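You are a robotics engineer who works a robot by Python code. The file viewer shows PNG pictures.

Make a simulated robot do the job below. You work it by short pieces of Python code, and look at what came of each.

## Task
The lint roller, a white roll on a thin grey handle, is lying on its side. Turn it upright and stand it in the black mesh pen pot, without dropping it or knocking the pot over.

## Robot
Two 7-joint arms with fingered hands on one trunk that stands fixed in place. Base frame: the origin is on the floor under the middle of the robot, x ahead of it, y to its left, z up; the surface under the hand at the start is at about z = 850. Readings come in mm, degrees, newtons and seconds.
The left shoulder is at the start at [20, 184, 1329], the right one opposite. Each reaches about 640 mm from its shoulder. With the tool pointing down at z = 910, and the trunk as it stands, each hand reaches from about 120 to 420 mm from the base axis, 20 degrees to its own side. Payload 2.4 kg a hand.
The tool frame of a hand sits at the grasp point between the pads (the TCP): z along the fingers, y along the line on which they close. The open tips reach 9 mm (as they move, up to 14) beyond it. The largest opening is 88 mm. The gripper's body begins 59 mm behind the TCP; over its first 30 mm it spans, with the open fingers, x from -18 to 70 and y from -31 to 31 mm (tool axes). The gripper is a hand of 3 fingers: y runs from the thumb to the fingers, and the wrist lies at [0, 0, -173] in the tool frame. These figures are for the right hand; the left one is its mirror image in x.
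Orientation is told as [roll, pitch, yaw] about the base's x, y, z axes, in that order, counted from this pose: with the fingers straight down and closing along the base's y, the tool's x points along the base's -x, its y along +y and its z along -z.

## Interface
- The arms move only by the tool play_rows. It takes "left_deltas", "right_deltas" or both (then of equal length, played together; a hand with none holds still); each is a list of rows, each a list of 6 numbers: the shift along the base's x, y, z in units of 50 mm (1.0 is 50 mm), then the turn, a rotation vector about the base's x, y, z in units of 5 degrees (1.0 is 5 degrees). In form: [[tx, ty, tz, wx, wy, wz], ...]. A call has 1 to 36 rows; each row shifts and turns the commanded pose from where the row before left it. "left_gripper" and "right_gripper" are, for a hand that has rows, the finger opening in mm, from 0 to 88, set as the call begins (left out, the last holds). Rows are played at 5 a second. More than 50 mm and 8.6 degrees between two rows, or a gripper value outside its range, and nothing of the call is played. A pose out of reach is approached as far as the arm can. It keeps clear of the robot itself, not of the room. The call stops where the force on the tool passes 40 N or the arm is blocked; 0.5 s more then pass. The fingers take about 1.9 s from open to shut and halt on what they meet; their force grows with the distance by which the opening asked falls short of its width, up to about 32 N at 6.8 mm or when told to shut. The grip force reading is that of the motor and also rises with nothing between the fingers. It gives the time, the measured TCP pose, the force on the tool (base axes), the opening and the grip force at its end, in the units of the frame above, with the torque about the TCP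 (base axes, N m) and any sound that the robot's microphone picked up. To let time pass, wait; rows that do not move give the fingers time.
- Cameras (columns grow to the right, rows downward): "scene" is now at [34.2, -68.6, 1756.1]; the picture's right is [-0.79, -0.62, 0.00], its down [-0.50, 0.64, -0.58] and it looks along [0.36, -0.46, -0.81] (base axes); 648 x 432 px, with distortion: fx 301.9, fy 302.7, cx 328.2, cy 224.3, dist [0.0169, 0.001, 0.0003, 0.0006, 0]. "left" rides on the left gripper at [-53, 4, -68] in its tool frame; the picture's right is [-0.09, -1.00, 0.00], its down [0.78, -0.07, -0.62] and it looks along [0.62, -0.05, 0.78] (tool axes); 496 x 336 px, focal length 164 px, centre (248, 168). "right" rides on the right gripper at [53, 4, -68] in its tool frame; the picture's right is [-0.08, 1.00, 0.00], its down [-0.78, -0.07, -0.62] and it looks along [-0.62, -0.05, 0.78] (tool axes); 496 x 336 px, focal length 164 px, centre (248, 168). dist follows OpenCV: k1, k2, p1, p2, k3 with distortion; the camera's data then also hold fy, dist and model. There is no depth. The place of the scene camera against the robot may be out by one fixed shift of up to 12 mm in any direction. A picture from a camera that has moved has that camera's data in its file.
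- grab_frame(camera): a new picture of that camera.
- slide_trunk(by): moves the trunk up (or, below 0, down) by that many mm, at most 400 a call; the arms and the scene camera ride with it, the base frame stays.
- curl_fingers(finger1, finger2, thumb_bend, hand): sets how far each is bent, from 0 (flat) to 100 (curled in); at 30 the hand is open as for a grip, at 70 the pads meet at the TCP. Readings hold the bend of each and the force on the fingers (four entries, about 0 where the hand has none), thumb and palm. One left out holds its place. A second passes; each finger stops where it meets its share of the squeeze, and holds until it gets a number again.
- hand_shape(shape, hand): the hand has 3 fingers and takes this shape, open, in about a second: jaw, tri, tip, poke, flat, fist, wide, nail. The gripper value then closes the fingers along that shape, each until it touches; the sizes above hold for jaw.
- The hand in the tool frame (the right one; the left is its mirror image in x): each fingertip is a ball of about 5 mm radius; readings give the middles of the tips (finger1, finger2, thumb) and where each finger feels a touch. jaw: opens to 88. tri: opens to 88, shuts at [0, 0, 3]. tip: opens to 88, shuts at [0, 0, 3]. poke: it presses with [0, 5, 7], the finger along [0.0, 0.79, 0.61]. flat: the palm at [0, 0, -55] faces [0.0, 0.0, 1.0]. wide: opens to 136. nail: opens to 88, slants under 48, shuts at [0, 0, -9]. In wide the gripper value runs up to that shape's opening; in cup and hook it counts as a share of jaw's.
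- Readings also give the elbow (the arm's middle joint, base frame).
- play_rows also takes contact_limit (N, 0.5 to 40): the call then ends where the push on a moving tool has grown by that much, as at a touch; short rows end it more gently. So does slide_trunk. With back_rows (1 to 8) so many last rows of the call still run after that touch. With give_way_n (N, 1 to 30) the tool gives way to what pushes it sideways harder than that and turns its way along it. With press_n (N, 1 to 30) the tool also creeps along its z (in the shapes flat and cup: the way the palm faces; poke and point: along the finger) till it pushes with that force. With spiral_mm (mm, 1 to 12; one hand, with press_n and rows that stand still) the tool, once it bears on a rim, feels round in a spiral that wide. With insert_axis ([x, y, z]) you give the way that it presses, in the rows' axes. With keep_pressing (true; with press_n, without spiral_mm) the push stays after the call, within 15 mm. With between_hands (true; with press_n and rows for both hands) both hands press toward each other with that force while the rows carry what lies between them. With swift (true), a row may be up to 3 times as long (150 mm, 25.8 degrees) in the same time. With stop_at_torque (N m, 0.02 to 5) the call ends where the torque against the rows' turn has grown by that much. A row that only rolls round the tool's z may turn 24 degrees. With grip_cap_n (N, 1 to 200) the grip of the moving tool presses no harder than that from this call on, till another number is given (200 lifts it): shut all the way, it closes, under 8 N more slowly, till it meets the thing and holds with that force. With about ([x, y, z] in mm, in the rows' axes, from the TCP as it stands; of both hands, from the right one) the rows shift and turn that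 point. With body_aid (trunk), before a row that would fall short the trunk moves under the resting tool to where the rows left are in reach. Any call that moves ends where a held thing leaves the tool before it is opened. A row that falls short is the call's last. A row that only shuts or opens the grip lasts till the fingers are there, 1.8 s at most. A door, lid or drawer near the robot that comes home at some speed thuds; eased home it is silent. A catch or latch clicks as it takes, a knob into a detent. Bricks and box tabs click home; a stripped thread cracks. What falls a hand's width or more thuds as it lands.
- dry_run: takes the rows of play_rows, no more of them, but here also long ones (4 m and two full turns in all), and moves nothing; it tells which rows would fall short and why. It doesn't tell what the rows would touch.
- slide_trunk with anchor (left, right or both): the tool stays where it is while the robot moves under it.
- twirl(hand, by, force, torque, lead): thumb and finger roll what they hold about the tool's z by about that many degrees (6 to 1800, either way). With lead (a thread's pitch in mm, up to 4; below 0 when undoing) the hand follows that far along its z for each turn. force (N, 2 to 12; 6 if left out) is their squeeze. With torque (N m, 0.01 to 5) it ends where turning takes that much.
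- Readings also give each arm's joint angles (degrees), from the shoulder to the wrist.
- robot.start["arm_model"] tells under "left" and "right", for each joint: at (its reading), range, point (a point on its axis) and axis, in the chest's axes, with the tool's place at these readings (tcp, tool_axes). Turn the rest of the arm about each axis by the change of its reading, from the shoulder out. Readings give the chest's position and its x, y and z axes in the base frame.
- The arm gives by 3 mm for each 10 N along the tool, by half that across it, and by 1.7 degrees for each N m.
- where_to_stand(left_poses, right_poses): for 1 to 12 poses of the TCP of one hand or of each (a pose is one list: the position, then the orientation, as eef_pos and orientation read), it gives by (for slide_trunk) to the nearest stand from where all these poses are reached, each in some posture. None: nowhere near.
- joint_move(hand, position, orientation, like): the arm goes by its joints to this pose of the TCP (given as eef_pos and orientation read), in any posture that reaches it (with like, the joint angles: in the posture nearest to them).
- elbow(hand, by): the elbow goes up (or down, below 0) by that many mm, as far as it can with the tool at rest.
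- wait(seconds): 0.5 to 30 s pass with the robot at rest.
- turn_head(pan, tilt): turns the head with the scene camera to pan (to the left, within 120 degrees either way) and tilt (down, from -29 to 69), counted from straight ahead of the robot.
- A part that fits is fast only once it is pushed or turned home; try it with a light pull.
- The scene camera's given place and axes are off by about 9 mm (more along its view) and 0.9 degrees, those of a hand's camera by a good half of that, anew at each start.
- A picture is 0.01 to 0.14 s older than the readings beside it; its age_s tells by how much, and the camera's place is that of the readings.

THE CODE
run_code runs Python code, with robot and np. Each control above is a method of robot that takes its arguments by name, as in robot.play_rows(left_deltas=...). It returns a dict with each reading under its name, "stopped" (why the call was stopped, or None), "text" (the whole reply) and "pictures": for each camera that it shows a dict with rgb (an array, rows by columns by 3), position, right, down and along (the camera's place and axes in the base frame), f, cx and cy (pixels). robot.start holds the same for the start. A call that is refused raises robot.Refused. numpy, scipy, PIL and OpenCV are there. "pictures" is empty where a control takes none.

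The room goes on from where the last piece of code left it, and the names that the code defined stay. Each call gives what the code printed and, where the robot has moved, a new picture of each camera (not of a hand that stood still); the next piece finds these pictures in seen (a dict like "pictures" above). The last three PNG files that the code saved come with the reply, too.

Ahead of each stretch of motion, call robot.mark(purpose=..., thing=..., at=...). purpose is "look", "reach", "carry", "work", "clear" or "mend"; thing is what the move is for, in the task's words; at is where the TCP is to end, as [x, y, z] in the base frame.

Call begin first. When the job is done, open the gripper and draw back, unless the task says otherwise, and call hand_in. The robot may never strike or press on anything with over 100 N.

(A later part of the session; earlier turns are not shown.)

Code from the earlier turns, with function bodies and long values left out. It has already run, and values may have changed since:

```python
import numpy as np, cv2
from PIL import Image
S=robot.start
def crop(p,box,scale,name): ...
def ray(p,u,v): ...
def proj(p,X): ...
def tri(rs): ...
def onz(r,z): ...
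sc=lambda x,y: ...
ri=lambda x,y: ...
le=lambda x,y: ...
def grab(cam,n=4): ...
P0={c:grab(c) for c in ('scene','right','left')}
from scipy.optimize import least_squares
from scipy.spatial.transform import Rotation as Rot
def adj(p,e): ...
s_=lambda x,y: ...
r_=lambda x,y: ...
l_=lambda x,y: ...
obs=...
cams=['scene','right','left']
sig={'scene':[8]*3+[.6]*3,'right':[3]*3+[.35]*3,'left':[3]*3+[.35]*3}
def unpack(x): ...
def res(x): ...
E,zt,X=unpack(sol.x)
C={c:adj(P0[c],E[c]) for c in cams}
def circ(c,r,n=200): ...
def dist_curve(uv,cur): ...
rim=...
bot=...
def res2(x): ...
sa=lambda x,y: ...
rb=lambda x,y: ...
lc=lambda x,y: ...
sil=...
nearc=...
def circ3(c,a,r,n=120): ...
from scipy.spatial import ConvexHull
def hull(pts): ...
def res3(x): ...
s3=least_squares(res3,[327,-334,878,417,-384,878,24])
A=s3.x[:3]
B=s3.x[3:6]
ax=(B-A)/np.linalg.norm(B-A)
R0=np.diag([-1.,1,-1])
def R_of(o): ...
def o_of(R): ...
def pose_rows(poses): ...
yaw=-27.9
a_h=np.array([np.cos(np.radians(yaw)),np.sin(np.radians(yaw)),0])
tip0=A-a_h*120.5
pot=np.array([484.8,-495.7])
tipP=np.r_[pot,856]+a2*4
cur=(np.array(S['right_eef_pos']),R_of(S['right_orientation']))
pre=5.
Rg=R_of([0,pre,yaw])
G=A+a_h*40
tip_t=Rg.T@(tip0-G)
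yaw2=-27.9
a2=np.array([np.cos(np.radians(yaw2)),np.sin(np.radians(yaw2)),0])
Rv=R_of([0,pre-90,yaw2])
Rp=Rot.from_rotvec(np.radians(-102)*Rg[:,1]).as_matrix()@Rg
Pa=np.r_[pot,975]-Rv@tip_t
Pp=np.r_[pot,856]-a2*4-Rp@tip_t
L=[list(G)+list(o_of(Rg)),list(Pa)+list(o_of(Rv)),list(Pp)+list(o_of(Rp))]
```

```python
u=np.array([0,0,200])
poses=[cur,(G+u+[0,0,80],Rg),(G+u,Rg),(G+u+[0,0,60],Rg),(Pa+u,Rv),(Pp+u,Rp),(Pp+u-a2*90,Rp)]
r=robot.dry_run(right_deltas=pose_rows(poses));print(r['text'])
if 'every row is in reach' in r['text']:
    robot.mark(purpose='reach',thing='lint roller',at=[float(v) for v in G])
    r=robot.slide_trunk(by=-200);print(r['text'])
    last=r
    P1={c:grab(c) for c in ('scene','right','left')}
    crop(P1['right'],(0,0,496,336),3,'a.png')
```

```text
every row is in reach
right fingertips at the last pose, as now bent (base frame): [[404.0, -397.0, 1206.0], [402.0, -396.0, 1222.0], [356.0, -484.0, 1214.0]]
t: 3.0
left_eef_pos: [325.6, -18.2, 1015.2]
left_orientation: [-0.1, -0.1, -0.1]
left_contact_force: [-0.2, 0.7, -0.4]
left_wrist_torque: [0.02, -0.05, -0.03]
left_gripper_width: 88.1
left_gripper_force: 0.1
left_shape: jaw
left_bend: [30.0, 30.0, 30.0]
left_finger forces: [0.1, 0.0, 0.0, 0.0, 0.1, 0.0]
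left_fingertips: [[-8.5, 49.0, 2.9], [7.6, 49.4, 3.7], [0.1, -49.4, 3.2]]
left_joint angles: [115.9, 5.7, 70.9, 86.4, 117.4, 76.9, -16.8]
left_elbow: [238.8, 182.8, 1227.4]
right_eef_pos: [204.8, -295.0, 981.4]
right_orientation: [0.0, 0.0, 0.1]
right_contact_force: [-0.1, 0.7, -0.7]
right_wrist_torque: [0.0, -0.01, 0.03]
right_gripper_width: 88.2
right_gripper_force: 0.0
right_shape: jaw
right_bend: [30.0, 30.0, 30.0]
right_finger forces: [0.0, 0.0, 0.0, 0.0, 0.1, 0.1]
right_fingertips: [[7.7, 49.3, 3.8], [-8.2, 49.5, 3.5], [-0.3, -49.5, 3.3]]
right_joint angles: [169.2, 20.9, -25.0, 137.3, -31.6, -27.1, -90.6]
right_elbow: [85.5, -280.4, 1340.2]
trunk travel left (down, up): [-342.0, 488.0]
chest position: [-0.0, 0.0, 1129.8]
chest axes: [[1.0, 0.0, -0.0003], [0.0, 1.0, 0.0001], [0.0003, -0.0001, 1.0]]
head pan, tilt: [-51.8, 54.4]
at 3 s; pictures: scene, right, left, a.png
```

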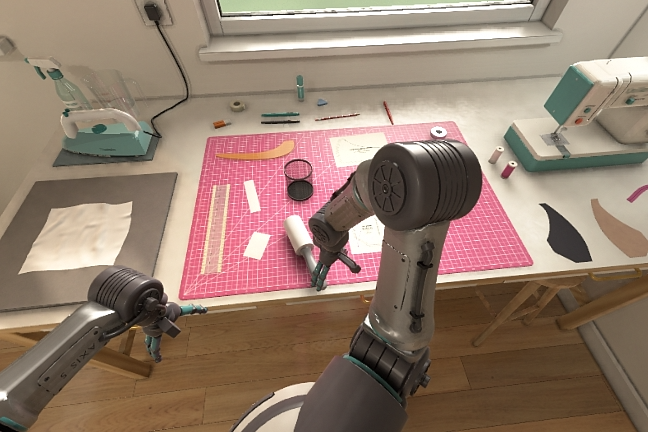

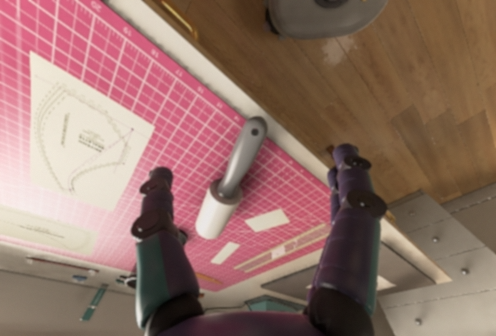

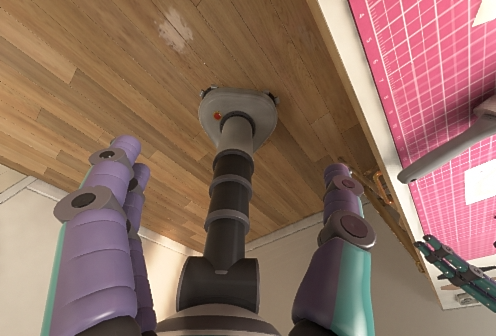

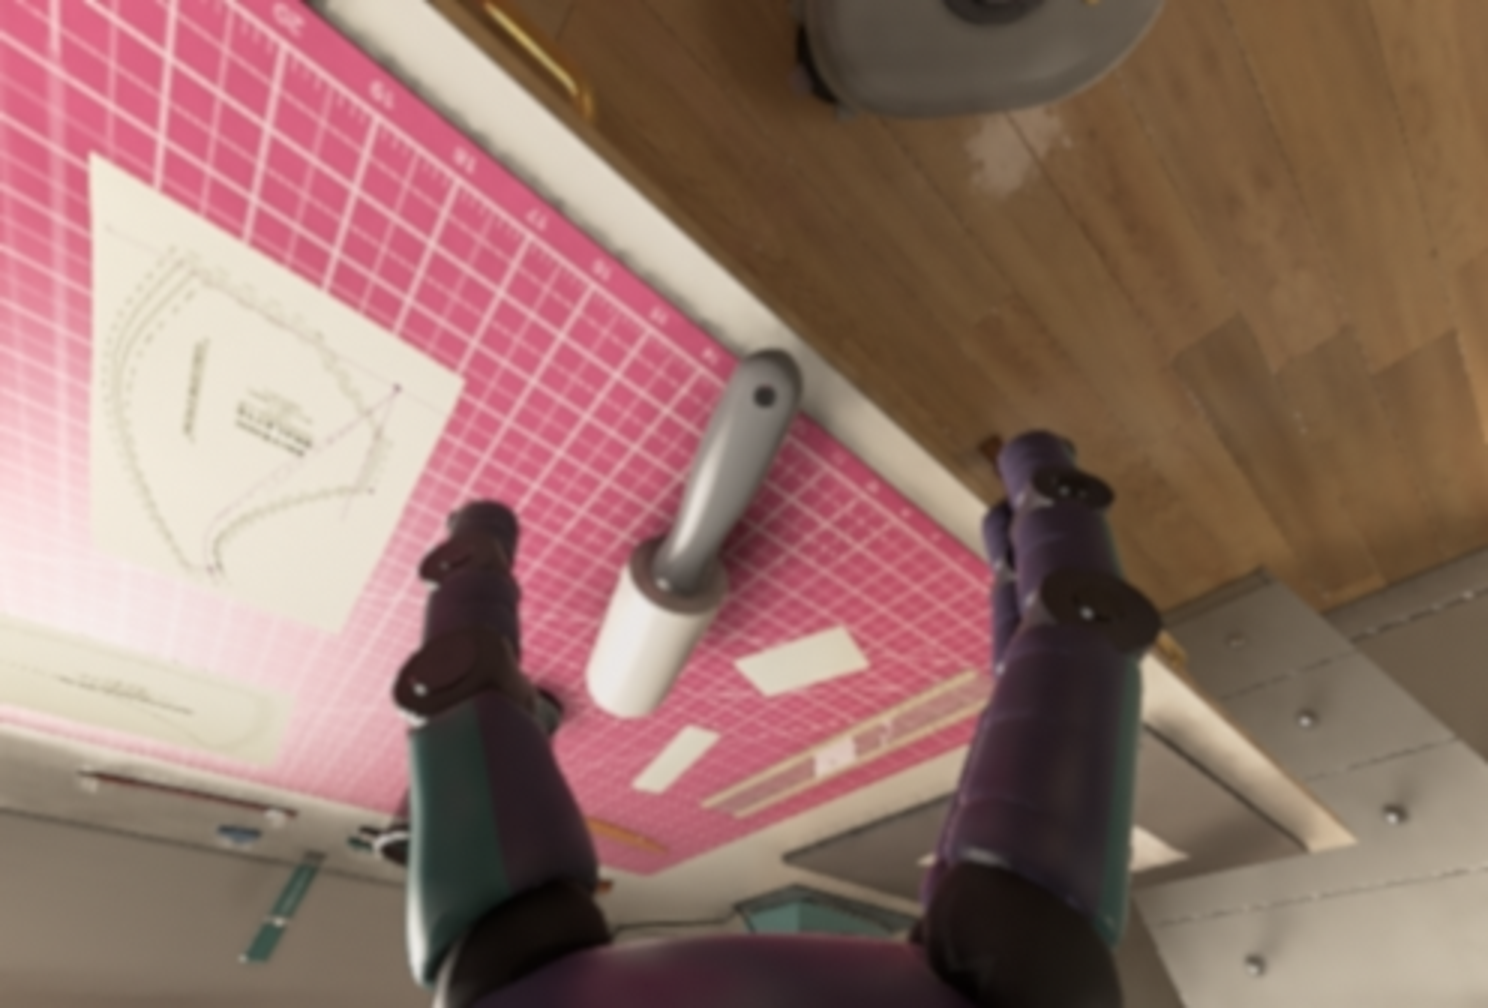

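```python
from PIL import ImageDraw
def overlay(p,box,scale,curves,name,pts=()):
    im=Image.fromarray(p['rgb']).crop(box);im=im.resize((int(im.width*scale),int(im.height*scale)),Image.BICUBIC)
    d=ImageDraw.Draw(im)
    for cu in curves:
        uv=(proj(p,cu)+.5-np.array(box[:2]))*scale
        d.line([tuple(q) for q in uv],fill=(0,255,0),width=1)
    for q in pts:
        x,y=(proj(p,q)[0]+.5-np.array(box[:2]))*scale;d.ellipse([x-3,y-3,x+3,y+3],outline=(0,80,255))
    im.save(name)
C1={c:adj(P1[c],E[c]) for c in cams}
cur_=[circ3(A,ax,26),circ3(B,ax,26),circ([*pot,945.6],38.2),circ([*pot,853.8],40.8),np.array([tip0,B])]
overlay(C1['scene'],(235,145,345,300),7,cur_,'a.png',X)
overlay(C1['right'],(140,105,300,275),6,cur_,'b.png',X)
overlay(C1['left'],(380,0,496,220),5,cur_,'c.png',X)
```

```text
at 3 s; pictures: a.png, b.png, c.png
```

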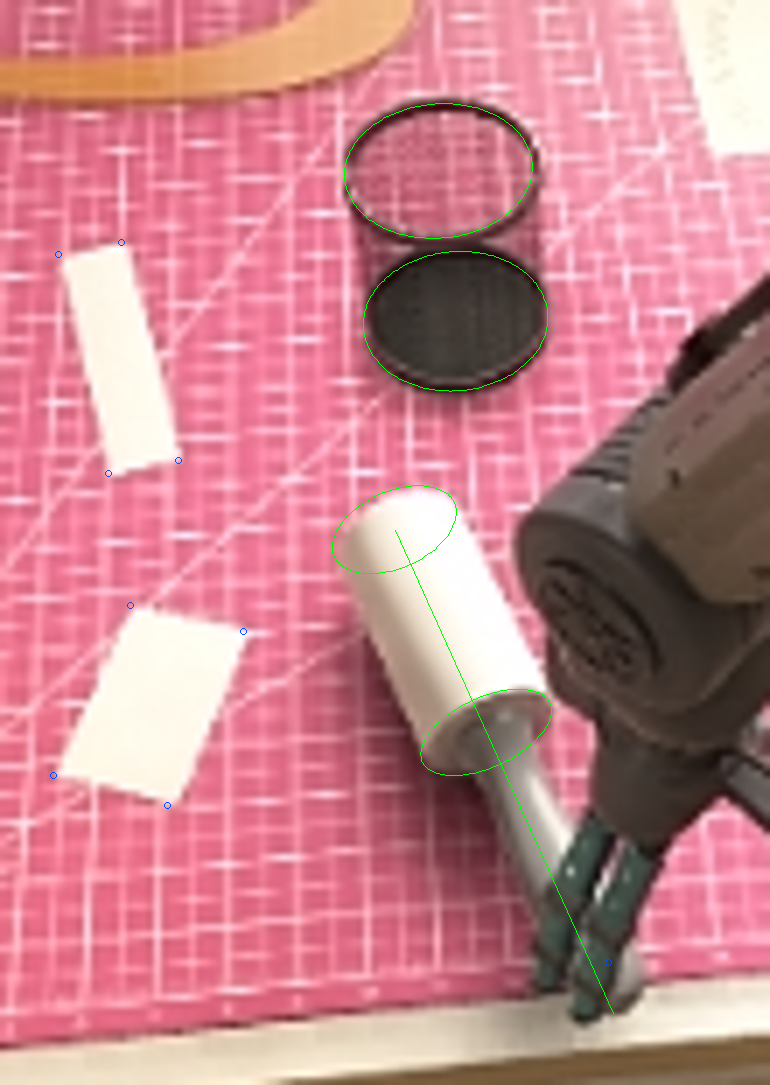

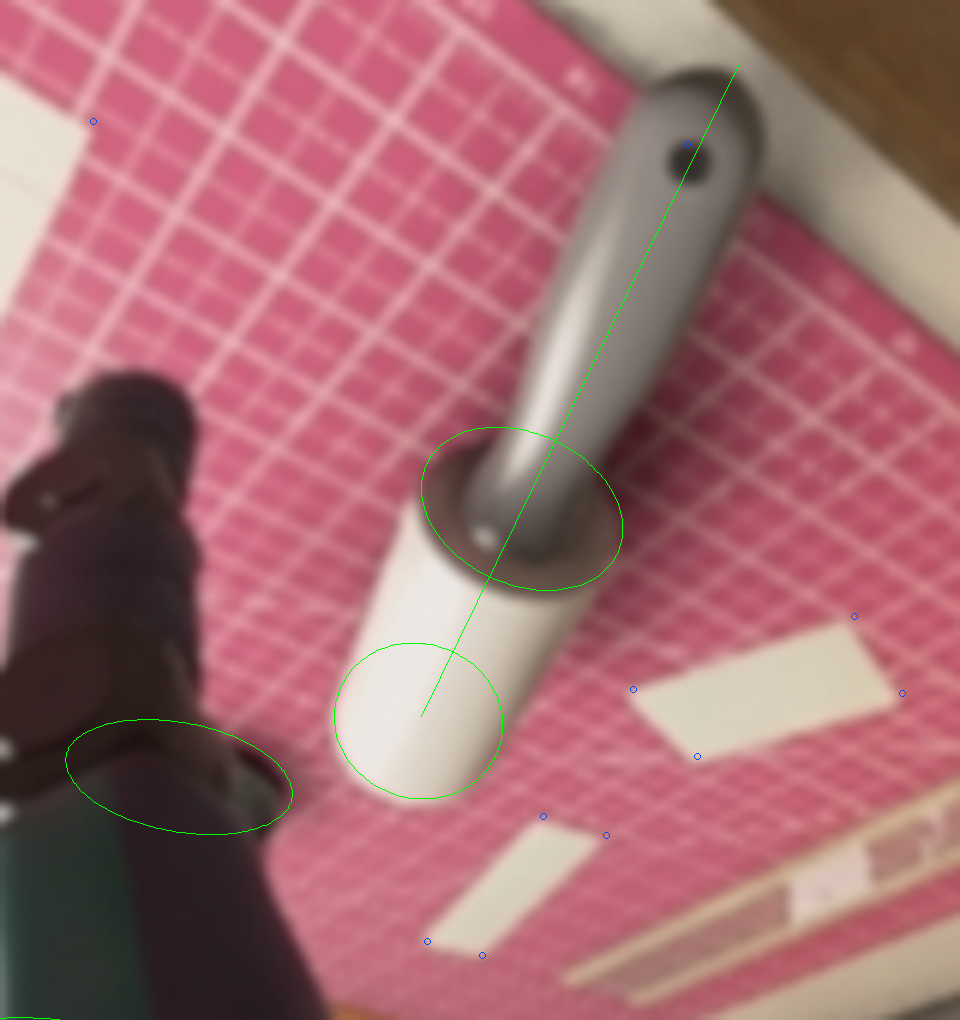

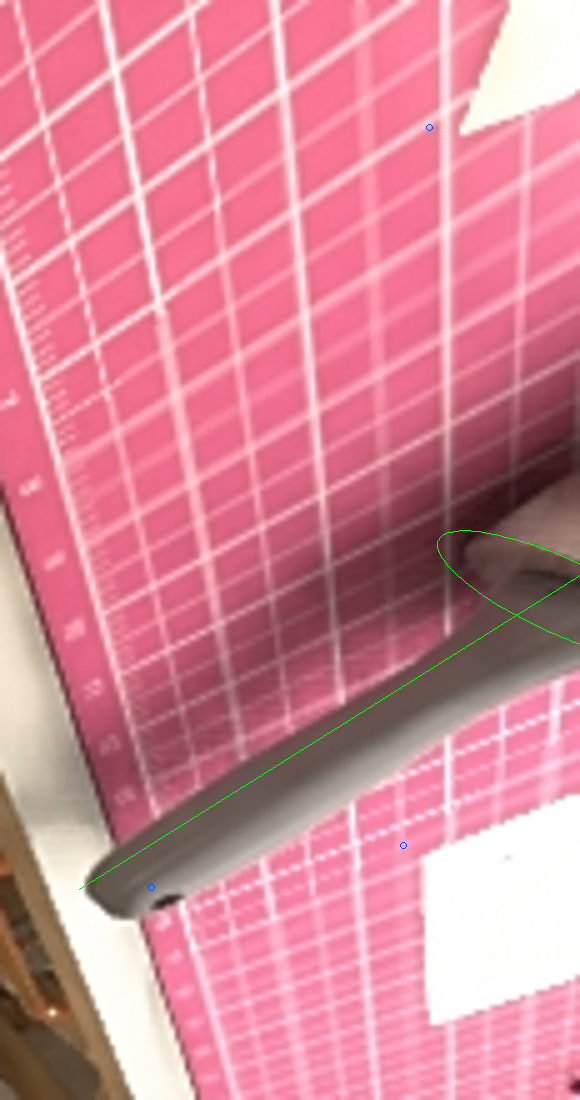

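```python
views={'scene':('scene',P0['scene']),'right':('right',P0['right']),'left':('left',P0['left']),
       'scene1':('scene',P1['scene']),'right1':('right',P1['right']),'left1':('left',P1['left'])}
s1=lambda x,y:('scene1',(235+x/7-.5,145+y/7-.5));r1=lambda x,y:('right1',(140+x/6-.5,105+y/6-.5));l1=lambda x,y:('left1',(380+x/5-.5,y/5-.5))
add={'hole':[r1(690,163),l1(167,902)],'p0':[r1(93,127),l1(422,857)],'c1':[s1(172,805),r1(848,621),l1(460,135)],'c2':[s1(249,630),r1(629,694)],
 'c3':[s1(135,605),r1(694,764)],'c4':[s1(58,775),r1(900,700)],'d1':[s1(182,460),r1(540,820)],'d2':[s1(113,476),r1(603,839)],'d3':[s1(60,257),r1(479,957)],'d4':[s1(126,242),r1(423,945)]}
for k in add: obs[k]=obs[k]+add[k]
def bundle():
    global E,zt,X,CV
    names=list(obs);vn=list(views)
    def unp(x):
        return {c:x[6*i:6*i+6] for i,c in enumerate(cams)},x[18],x[19:19+3*len(names)].reshape(-1,3),x[19+3*len(names):].reshape(-1,6)
    def res(x):
        E,zt,X,D=unp(x);r=[]
        CV={v:adj(views[v][1],E[views[v][0]]+D[i]) for i,v in enumerate(vn)}
        for c in cams:r+=list(E[c]/np.array(sig[c]))
        r+=list((D/np.array([.5,.5,.5,.08,.08,.08])).ravel())
        r.append((zt-852)/6)
        for n,Xi in zip(names,X):
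            for c,uv in obs[n]:r+=list((proj(CV[c],Xi)[0]-uv)/.4)
            if n!='hole':r.append((Xi[2]-zt)/.3)
        return r
    x0=np.r_[np.zeros(18),853,np.concatenate([tri([ray(views[c][1],*uv) for c,uv in obs[n]])[0] for n in names]),np.zeros(6*len(vn))]
    sol=least_squares(res,x0);E,zt,X,D=unp(sol.x)
    CV={v:adj(views[v][1],E[views[v][0]]+D[i]) for i,v in enumerate(vn)}
    cov=np.linalg.inv(sol.jac.T@sol.jac)
    print(E,'zt',zt,np.sqrt(cov[18,18]),'cost',sol.cost);print(dict(zip(names,X)))
bundle();C=CV
rim['scene1']=[np.array(s1(*q)[1]) for q in [(445,102),(380,120),(347,170),(380,227),(440,240),(510,215),(537,165),(510,120)]]
bot['scene1']=[np.array(s1(*q)[1]) for q in [(363,320),(395,376),(455,394),(520,370),(549,315)]]
s2=least_squares(res2,[484,-499,945,37,37]);print('pot',s2.x,s2.cost)
sil['right1']=[np.array(r1(*q)[1]) for q in [(405,510),(365,620),(331,730),(360,790),(415,806),(480,785),(540,690),(595,600)]]
nearc['right1']=[np.array(r1(*q)[1]) for q in [(420,520),(465,578),(540,600),(600,575)]]
sil['scene1']=[np.array(s1(*q)[1]) for q in [(335,555),(375,650),(418,750),(410,486),(462,515),(500,595),(540,675)]]
nearc['scene1']=[np.array(s1(*q)[1]) for q in [(440,722),(490,695),(530,690)]]
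s3=least_squares(res3,[327,-334,878,417,-384,878,24]);print(s3.x,s3.cost)
A=s3.x[:3];B=s3.x[3:6];ax=(B-A)/np.linalg.norm(B-A);print('len',np.linalg.norm(B-A),ax,np.degrees(np.arctan2(ax[1],ax[0])))
for nm,(c,q) in {'tipR':r1(730,70),'tipL':l1(85,890)}.items():
    T=onz(ray(C[c],*q),A[2]);print(nm,T,(T-A)@ax,np.cross(ax,T-A))
```

```text
{'scene': array([-2.19 ,  5.48 , -7.277, -0.472, -0.042, -0.283]), 'right': array([ 2.359,  0.278, -2.313, -0.284,  0.044, -0.208]), 'left': array([ 3.725, -3.451,  2.358,  0.003,  0.175,  0.109])} zt 858.6134806000744 2.408305838330945 cost 20.66993894657838
{'hole': array([ 229.39 , -287.924,  893.446]), 'p0': array([ 229.079, -412.048,  858.611]), 'c1': array([ 408.084, -246.648,  858.571]), 'c2': array([ 440.5  , -319.273,  858.629]), 'c3': array([ 485.299, -299.835,  858.671]), 'c4': array([ 451.236, -228.025,  858.639]), 'd1': array([ 522.929, -362.595,  858.607]), 'd2': array([ 540.107, -339.511,  858.59 ]), 'd3': array([ 649.564, -410.855,  858.592]), 'd4': array([ 632.913, -434.276,  858.63 ])}
pot [ 483.701 -492.892  950.624   38.256   40.675] 1.8816872876875992
[ 324.881 -334.517  882.86   413.273 -380.348  883.752   26.12 ] 3.221764950030305
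len 99.57111892795079 [ 0.888 -0.46   0.009] -27.40653310190487
tipR [ 217.908 -279.811  882.86 ] -120.14250742786342 [-0.49  -0.959 -0.674]
tipL [ 223.51  -272.854  882.86 ] -118.37201888722534 [-0.553 -0.908  8.08 ]
at 3 s; pictures: none, as the robot has not moved
```

```python
yaw=-27.6;a_h=np.array([np.cos(np.radians(yaw)),np.sin(np.radians(yaw)),0])
Rg=R_of([0,pre,yaw]);G=A+a_h*40;G[2]=879
def ease(n):
    t=np.linspace(0,1,n+1);return t*t*(3-2*t)
def slerp(Ra,Rb,s): return Rot.from_rotvec(s*Rot.from_matrix(Rb@Ra.T).as_rotvec()).as_matrix()@Ra
def bez(pts,s):
    pts=[np.array(p,float) for p in pts]
    while len(pts)>1: pts=[a+(b-a)*s for a,b in zip(pts[:-1],pts[1:])]
    return pts[0]
def now(r): return np.array(r['right_eef_pos']),R_of(r['right_orientation'])
def show(r):
    print('stopped',r['stopped']);print('\n'.join(l for l in r['text'].split('\n') if not l.startswith('left_')))
p0,Ra=now(last)
PG=G-Rg[:,2]*58
poses=[(bez([p0,[PG[0]-15,PG[1]+6,p0[2]],PG],s),slerp(Ra,Rg,s)) for s in ease(10)]
rows=pose_rows(poses);print(np.abs(np.array(rows)).max(0))
robot.mark(purpose='reach',thing='lint roller',at=[float(v) for v in G])
last=robot.play_rows(right_deltas=rows,right_gripper=88);show(last);print(PG)
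cmd=(PG,Rg)
P2={c:grab(c) for c in ('scene','right')}
cur_=[circ3(A,ax,26),circ3(B,ax,26),circ(s2.x[:3],38.2),circ([*s2.x[:2],zt+1],40.8),np.array([A-ax*120,B])]
overlay(adj(P2['right'],E['right']),(0,0,496,336),3,cur_,'a.png',X)
```

```text
[0.588 0.221 0.174 0.036 0.145 0.819]
stopped None
t: 5.3
right_eef_pos: [363.8, -357.5, 936.4]
right_orientation: [-0.2, 5.0, -27.5]
right_contact_force: [0.6, -0.4, 0.6]
right_wrist_torque: [0.01, 0.02, -0.01]
right_gripper_width: 88.2
right_gripper_force: 0.1
right_shape: jaw
right_bend: [30.0, 30.0, 30.0]
right_finger forces: [0.1, 0.1, 0.1, 0.0, 0.1, 0.1]
right_fingertips: [[7.7, 49.3, 3.8], [-8.2, 49.5, 3.5], [-0.3, -49.5, 3.3]]
right_joint angles: [126.6, 28.7, -6.2, 73.7, -14.2, -54.4, -80.3]
right_elbow: [203.6, -301.9, 1233.8]
right joints allow a turn about the tool's z of: [290.0, -110.0]
trunk travel left (down, up): [-342.0, 488.0]
chest position: [0.1, -0.1, 1129.7]
chest axes: [[1.0, 0.0, -0.0003], [0.0, 1.0, 0.0002], [0.0003, -0.0002, 1.0]]
head pan, tilt: [-51.8, 54.4]
[ 364.809 -355.391  936.779]
at 5 s; pictures: scene, right, a.png
```

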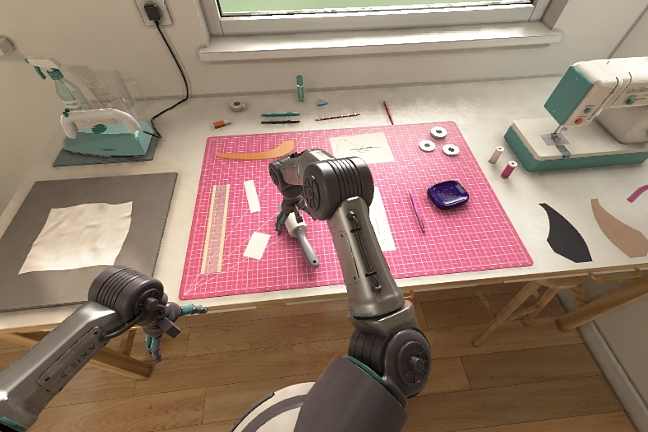

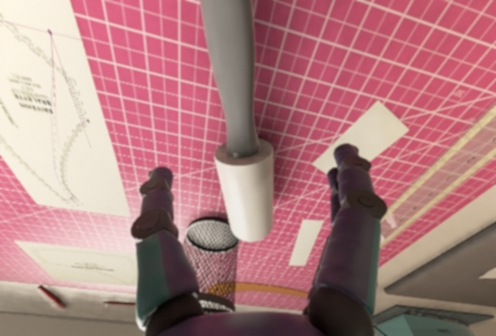

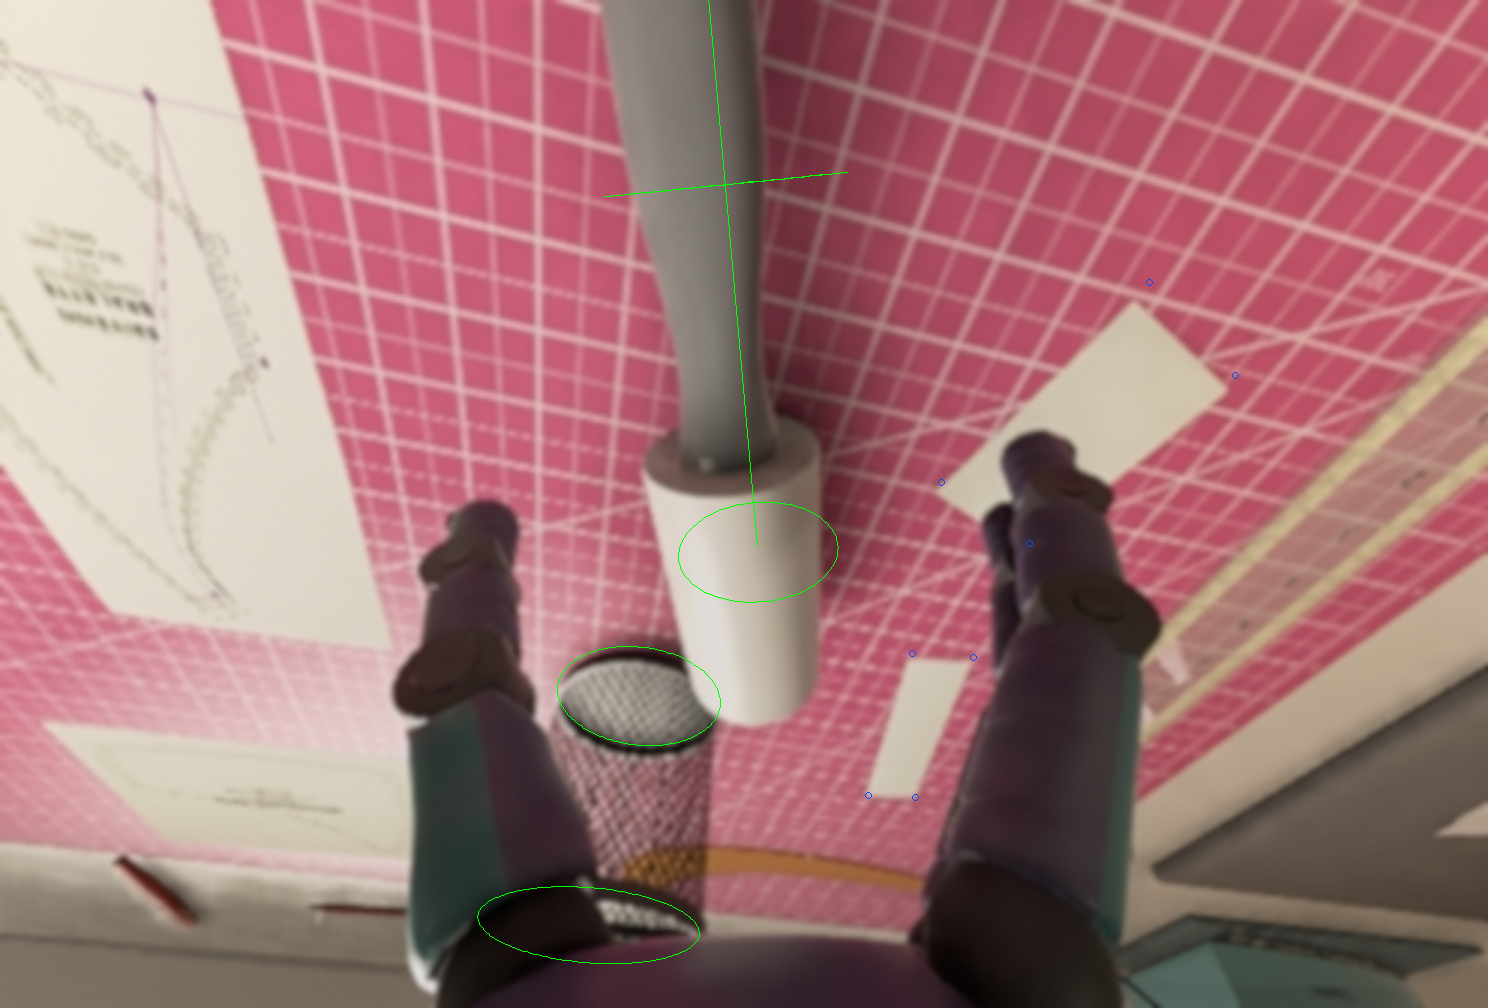

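```python
P2b={c:grab(c) for c in ('scene','right')}
print(np.abs(P2b['right']['rgb'].astype(int)-P2['right']['rgb']).max(),np.abs(P2b['right']['rgb'].astype(int)-P2['right']['rgb']).mean())
crop(P2b['right'],(170,120,340,330),6,'a.png')
overlay(adj(P2b['scene'],E['scene']),(235,145,345,300),7,cur_,'b.png',X)
crop(P2b['right'],(150,0,430,200),5,'c.png')
```

```text
13 6.260536674347159
at 5 s; pictures: a.png, b.png, c.png
```

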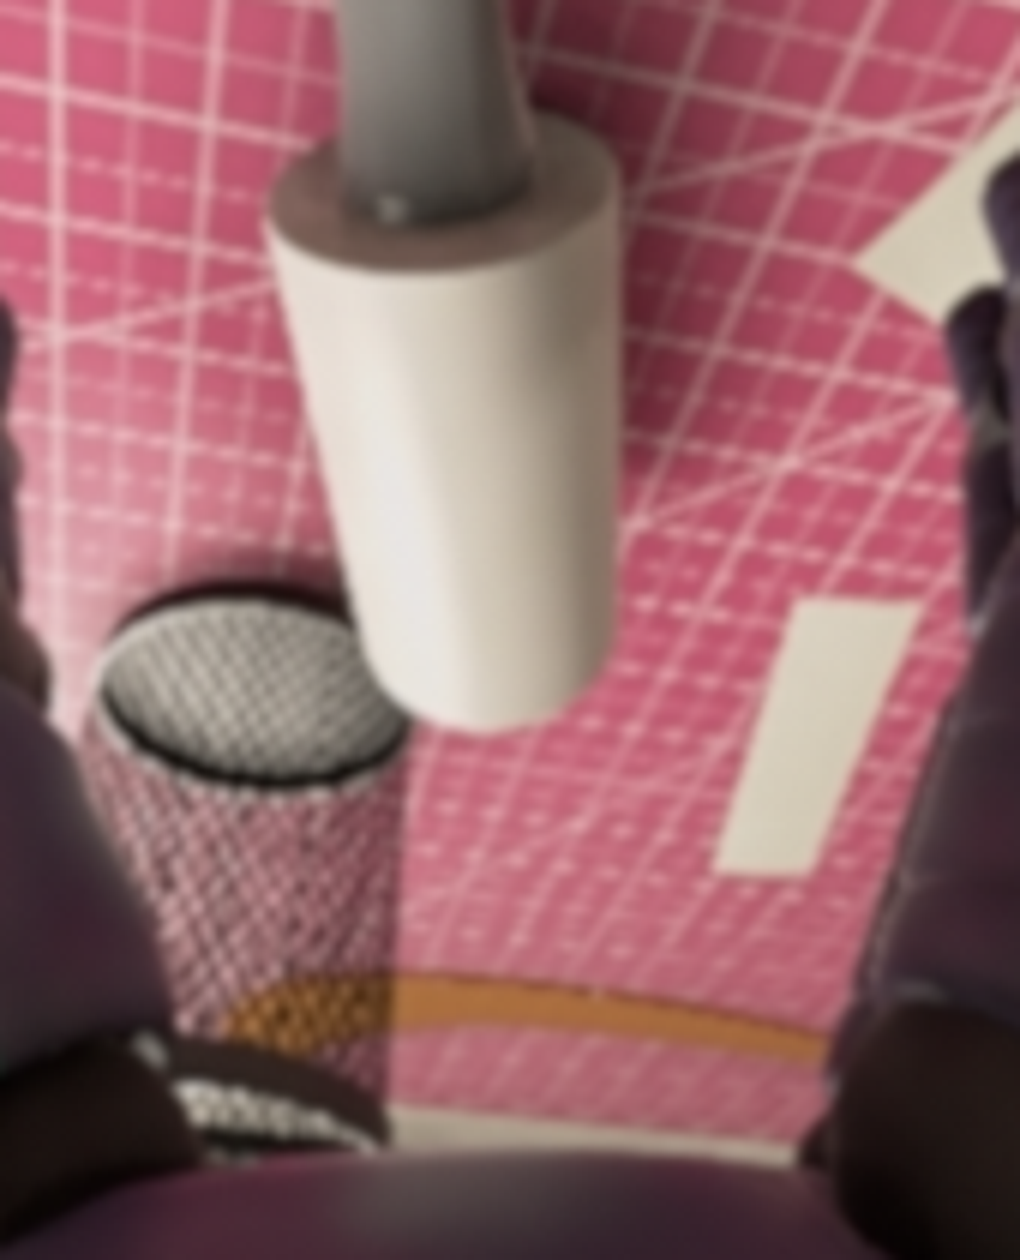

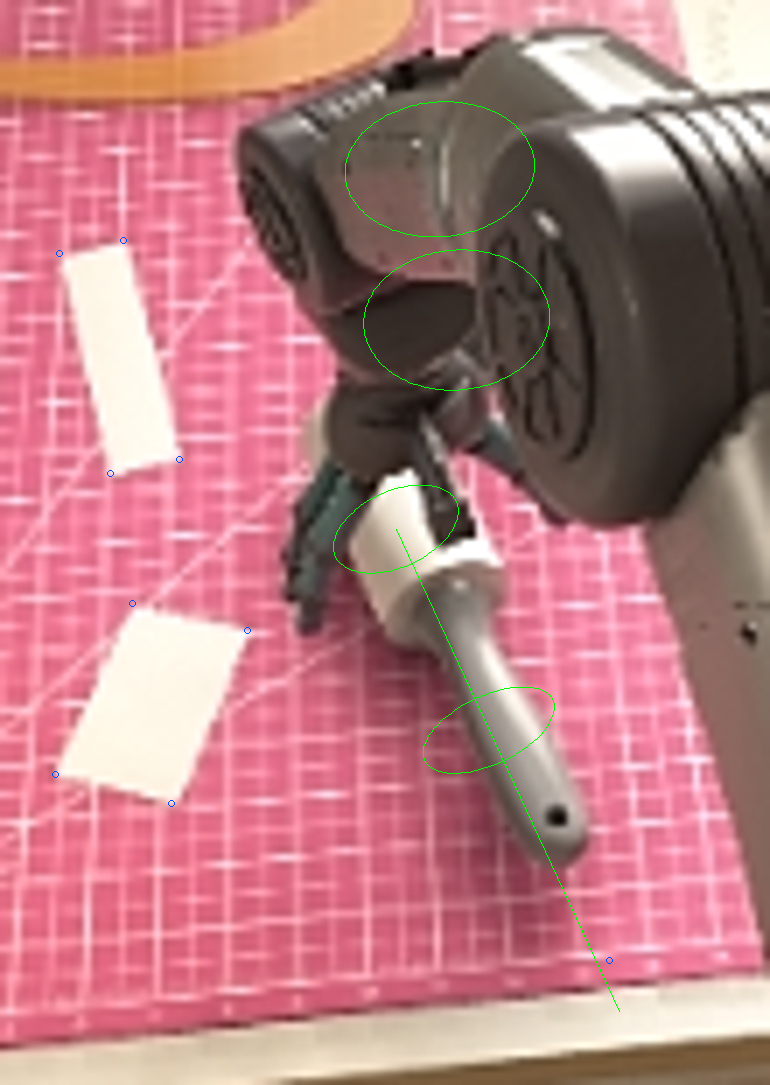

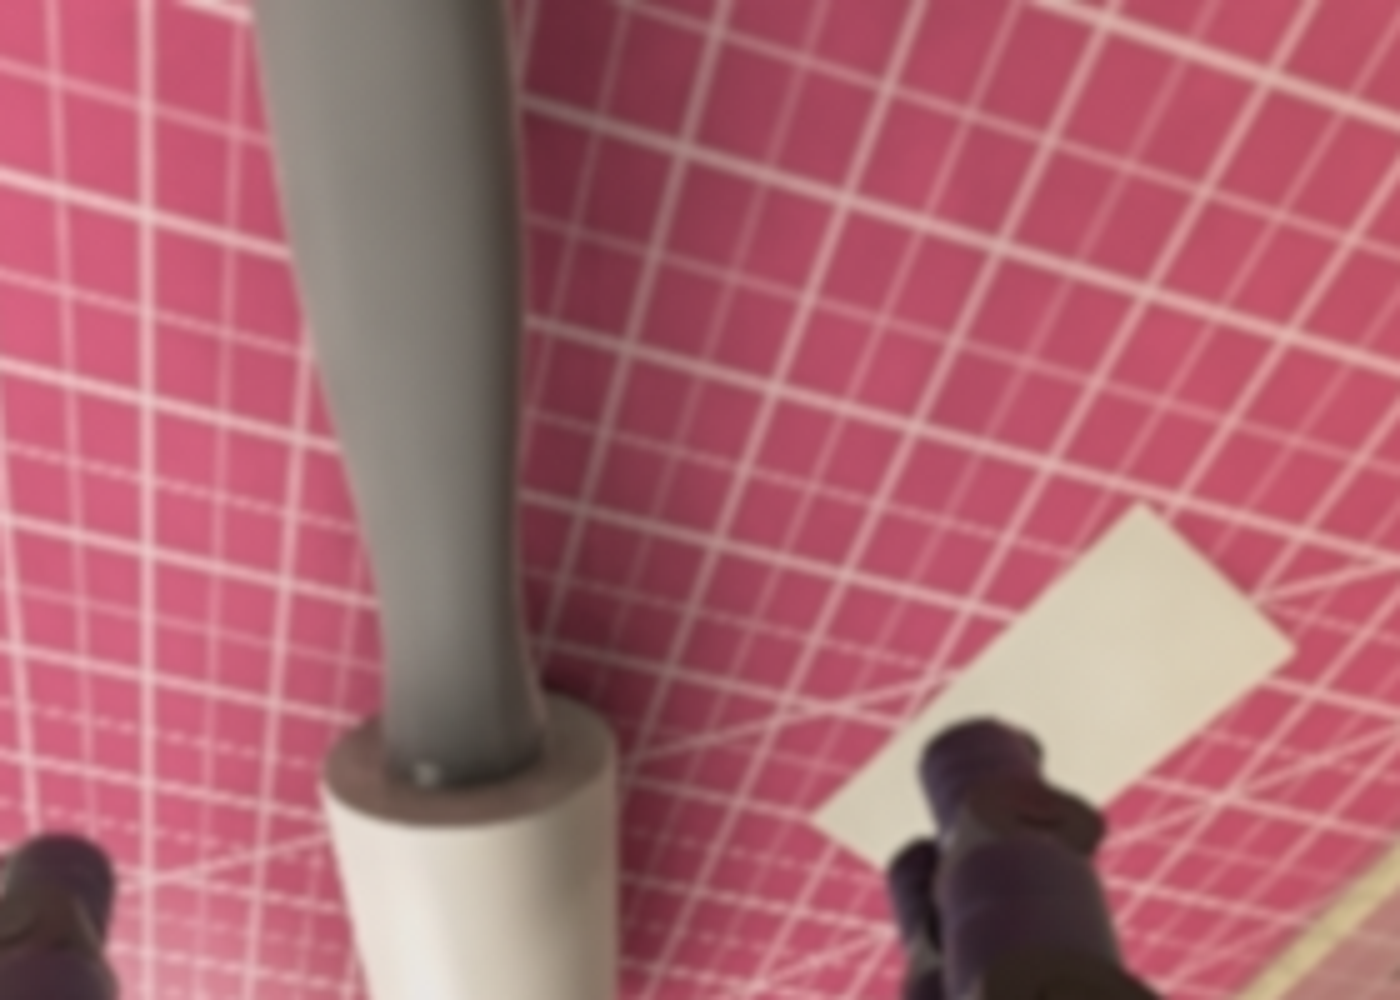

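```python
views['right2']=('right',P2b['right']);views['scene2']=('scene',P2b['scene'])
r2=lambda x,y:('right2',(170+x/6-.5,120+y/6-.5));r2c=lambda x,y:('right2',(150+x/5-.5,y/5-.5));s2_=lambda x,y:('scene2',(235+x/7-.5,145+y/7-.5))
add={'c1':[r2c(1142,501),s2_(172,805)],'c4':[r2c(1297,651),s2_(58,775)],'c2':[r2(851,262),s2_(249,630)],'d1':[r2(799,600),s2_(182,460)],'d2':[r2(926,603),s2_(113,476)],'d3':[r2(811,877),s2_(60,257)],'d4':[r2(713,873),s2_(126,242)]}
for k in add: obs[k]=obs[k]+add[k]
obs['p1']=[('right',r_(50,562)[1]),('right1',(337/3-.5,634/3-.5)),('right2',(392/3-.5,648/3-.5))]
obs['dot']=[('right',r_(192,180)[1]),('right1',(397/3-.5,388/3-.5)),('right2',(149/3-.5,95/3-.5))]
bundle();C=CV
bot['right2']=[np.array(r2(*q)[1]) for q in [(100,655),(150,602),(240,579),(330,592)]]
rim['right2']=[np.array(r2(*q)[1]) for q in [(200,1052),(290,1070),(360,1110)]]
s2=least_squares(res2,[484,-499,945,37,37]);print('pot',s2.x,s2.cost)
s3=least_squares(res3,[327,-334,878,417,-384,878,24]);print('old roll',s3.x,s3.cost,np.linalg.norm(s3.x[3:6]-s3.x[:3]))
Lr=np.linalg.norm(s3.x[3:6]-s3.x[:3]);Aold=s3.x[:3].copy();axo=(s3.x[3:6]-Aold)/Lr
for nm,(c,q) in {'tipR':r1(730,70),'tipR0':('right',rb(492,52))}.items():
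    T=onz(ray(C[c],*q),Aold[2]);print(nm,T,(T-Aold)@axo)
silN=[np.array(r2(*q)[1]) for q in [(272,260),(312,440),(360,620),(400,700),(480,733),(570,708),(615,640),(620,450),(622,250)]]
nearN=[np.array(r2(*q)[1]) for q in [(266,210),(300,255),(400,274),(520,256),(600,215),(618,175),(590,128),(550,113),(300,160)]]
nearS=[np.array(s2_(*q)[1]) for q in [(395,620),(430,580),(485,562)]]
def res4(x):
    A_=x[:3];a_=np.array([np.cos(x[3]),np.sin(x[3]),0]);B_=A_+a_*x[4];r_=x[5]
    c1=proj(C['right2'],circ3(A_,a_,r_));c2=proj(C['right2'],circ3(B_,a_,r_));h=hull(np.r_[c1,c2])
    cs=proj(C['scene2'],circ3(A_,a_,r_))
    return [dist_curve(q,h) for q in silN]+[dist_curve(q,c1) for q in nearN]+[dist_curve(q,cs) for q in nearS]+[(A_[2]-zt-r_)/1.,(x[4]-Lr)/3]
s4=least_squares(res4,[380,-368,882,-.48,100,25]);print('new roll',s4.x,np.degrees(s4.x[3]),s4.cost)
A=s4.x[:3];ax=np.array([np.cos(s4.x[3]),np.sin(s4.x[3]),0]);B=A+ax*s4.x[4];rr=s4.x[5]
hole=onz(ray(C['scene2'],*s2_(557,817)[1]),X[0][2]);print('hole',hole,hole-X[0],A-Aold)
cur_=[circ3(A,ax,rr),circ3(B,ax,rr),circ(s2.x[:3],s2.x[3]),circ([*s2.x[:2],zt+1],s2.x[4]),np.array([A-ax*120,B])]
overlay(C['right2'],(0,0,496,336),3,cur_,'a.png',X)
overlay(C['scene2'],(235,145,345,300),7,cur_,'b.png',X)
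```

```text
{'scene': array([  1.643,   2.879, -11.226,  -0.45 ,  -0.05 ,  -0.281]), 'right': array([-1.583, -1.273, -3.152, -0.303, -0.077, -0.233]), 'left': array([ 5.652, -3.929,  2.946,  0.098,  0.213,  0.248])} zt 855.7139168213344 2.1408503508777708 cost 37.500689882529166
{'hole': array([ 228.396, -292.247,  890.924]), 'p0': array([ 227.972, -417.72 ,  855.735]), 'c1': array([ 408.783, -251.621,  855.449]), 'c2': array([ 441.298, -324.683,  855.697]), 'c3': array([ 486.767, -304.622,  855.773]), 'c4': array([ 453.001, -231.795,  855.877]), 'd1': array([ 525.251, -368.516,  855.724]), 'd2': array([ 542.145, -344.149,  855.757]), 'd3': array([ 652.669, -416.231,  855.704]), 'd4': array([ 635.611, -440.736,  855.695]), 'p1': array([ 389.989, -576.116,  855.725]), 'dot': array([ 229.162, -448.478,  855.725])}
pot [ 485.357 -499.839  947.938   38.677   41.562] 2.58229259655895
old roll [ 324.732 -339.423  880.411  413.646 -385.699  881.497   26.332] 3.121033764715429 100.24164214414077
tipR [ 216.663 -283.952  880.411] -121.46460962657522
tipR0 [ 216.695 -287.048  880.411] -120.0075993265385
new roll [ 375.585 -371.832  881.616   -0.475   99.054   25.924] -27.191415836775587 4.006954957581229
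hole [ 278.609 -323.666  890.924] [ 50.213 -31.419   0.   ] [ 50.853 -32.41    1.205]
at 5 s; pictures: a.png, b.png
```

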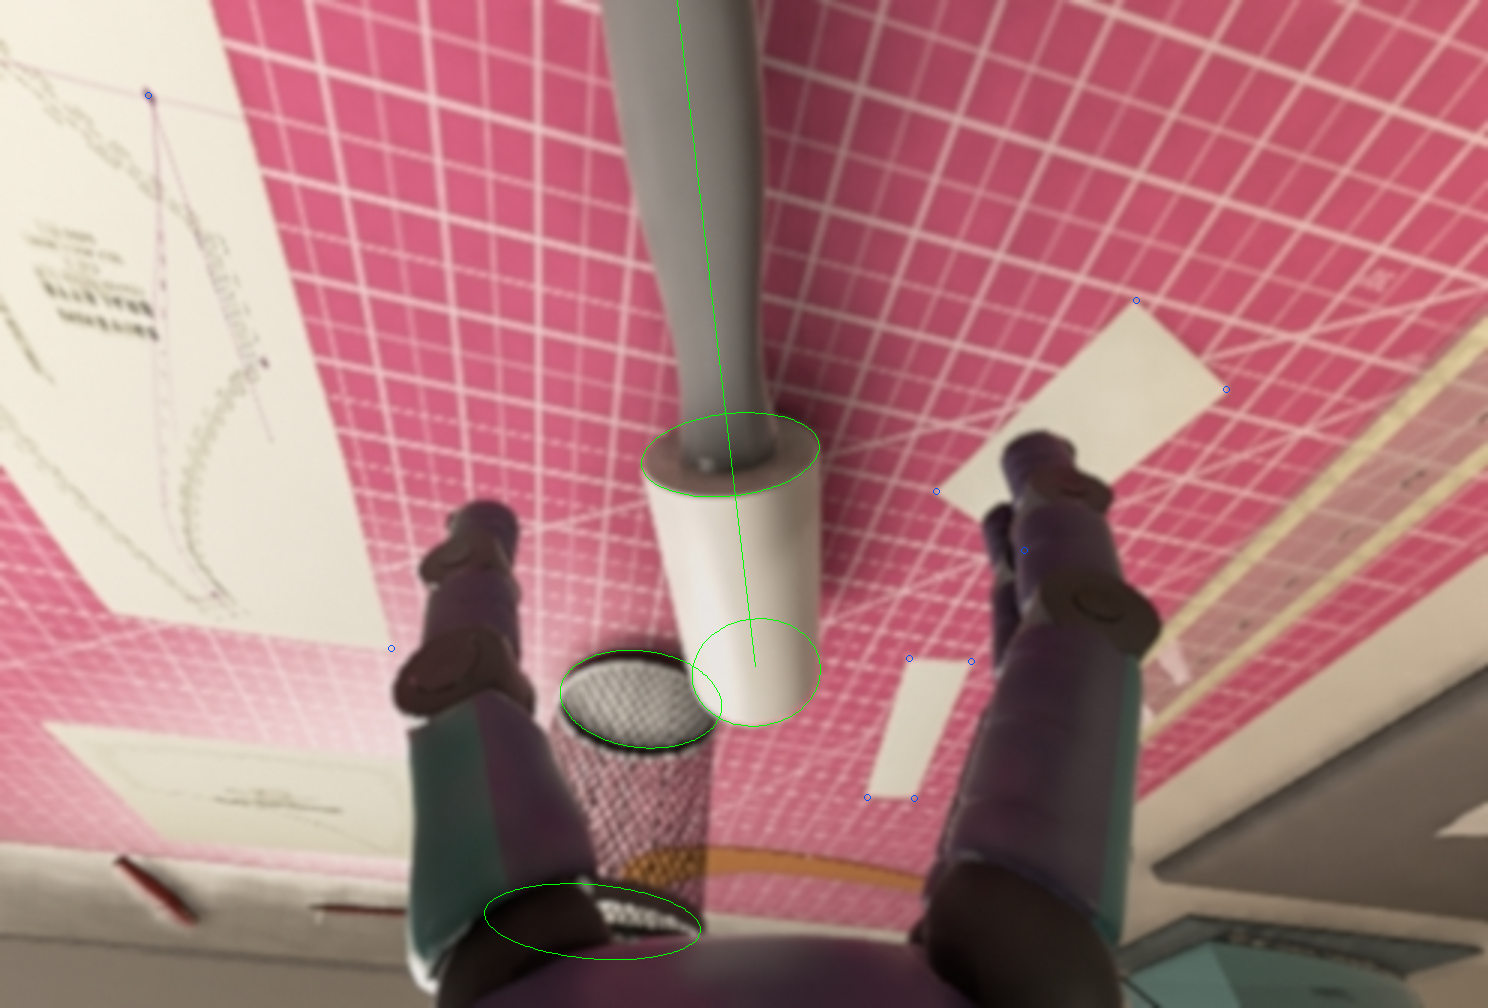

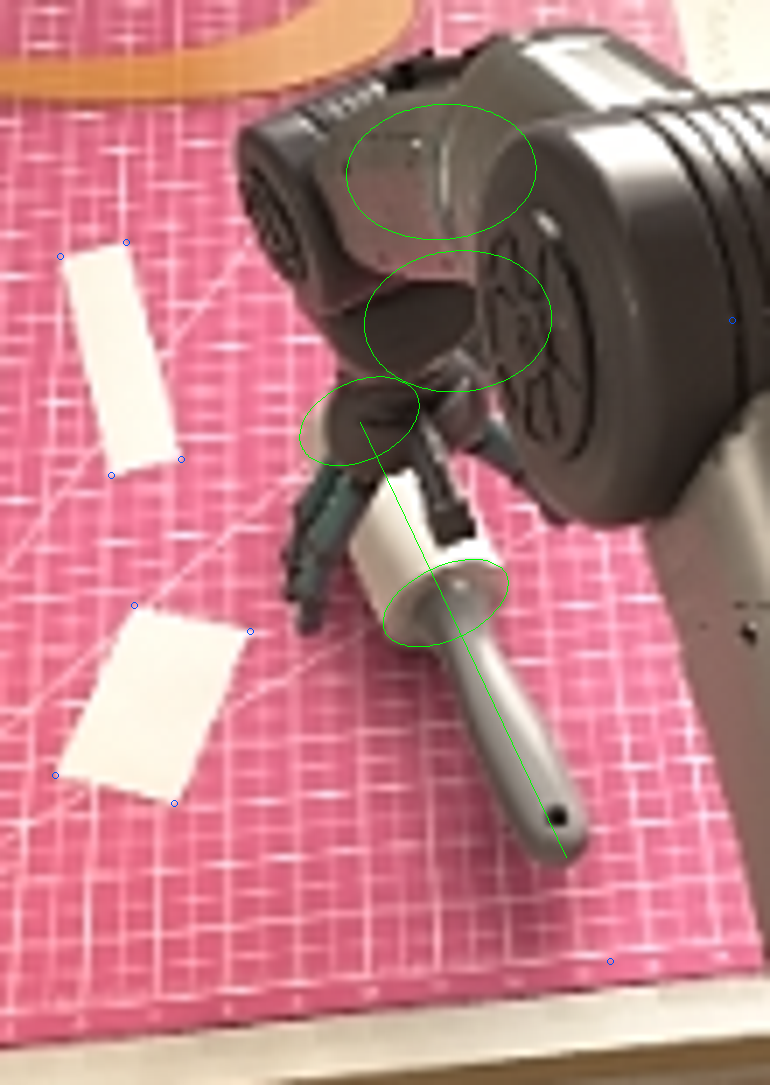

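```python
p0,Ra=now(last)
pc=P2b['right'];print('cam in tool',Ra.T@(pc['position']-p0),Ra.T@pc['along'])
for nm,Pq,rd in (('P0',P0,S),):
    pp,RR=now(rd);print(nm,RR.T@(Pq['right']['position']-pp),RR.T@Pq['right']['along'])
tips=[p0+Ra@np.array(t) for t in last['right_fingertips']]
def ball(p,c,r):
    d=c-p['position'];return circ3(c,d,r)
overlay(C['right2'],(125,130,400,230),5,[ball(C['right2'],t,5.5) for t in tips],'a.png',tips)
overlay(pc,(125,130,400,230),5,[ball(pc,t,5.5) for t in tips],'b.png',tips)
print('roll in tool',Ra.T@(A-p0),Ra.T@(B-p0))
yaw=-27.3;a_h=np.array([np.cos(np.radians(yaw)),np.sin(np.radians(yaw)),0])
pre=0.;Rg=R_of([0,pre,yaw]);G=A+a_h*36;G[2]=877;print(G,np.linalg.norm(G-173*Rg[:,2]-[20,-184,1130]))
pot=s2.x[:2].copy()
tip_t=Rg.T@(A-a_h*120.5-G);print(tip_t)
Rv=Rot.from_rotvec(np.radians(-90)*Rg[:,1]).as_matrix()@Rg;Rp=Rot.from_rotvec(np.radians(-102)*Rg[:,1]).as_matrix()@Rg
Pa=np.r_[pot,975]-Rv@tip_t;Pp=np.r_[pot,859]-a_h*4-Rp@tip_t
poses=[cmd,(G+[0,0,40],Rg),(G,Rg),(G+[0,0,60],Rg),(Pa,Rv),(Pp,Rp),(Pp-a_h*90,Rp)]
print(robot.dry_run(right_deltas=pose_rows(poses))['text'])
```

```text
cam in tool [ 51.506   5.553 -67.789] [-0.621 -0.052  0.782]
P0 [ 51.692   4.69  -67.8  ] [-0.618 -0.053  0.784]
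roll in tool [-21.781  -7.086  53.112] [-120.456   -6.582   44.478]
[ 407.575 -388.344  877.   ] 445.38826737251685
[156.5     0.     -4.616]
every row is in reach
right fingertips at the last pose, as now bent (base frame): [[404.0, -403.0, 1006.0], [401.0, -402.0, 1022.0], [356.0, -490.0, 1014.0]]
at 5 s; pictures: scene, a.png, b.png
```

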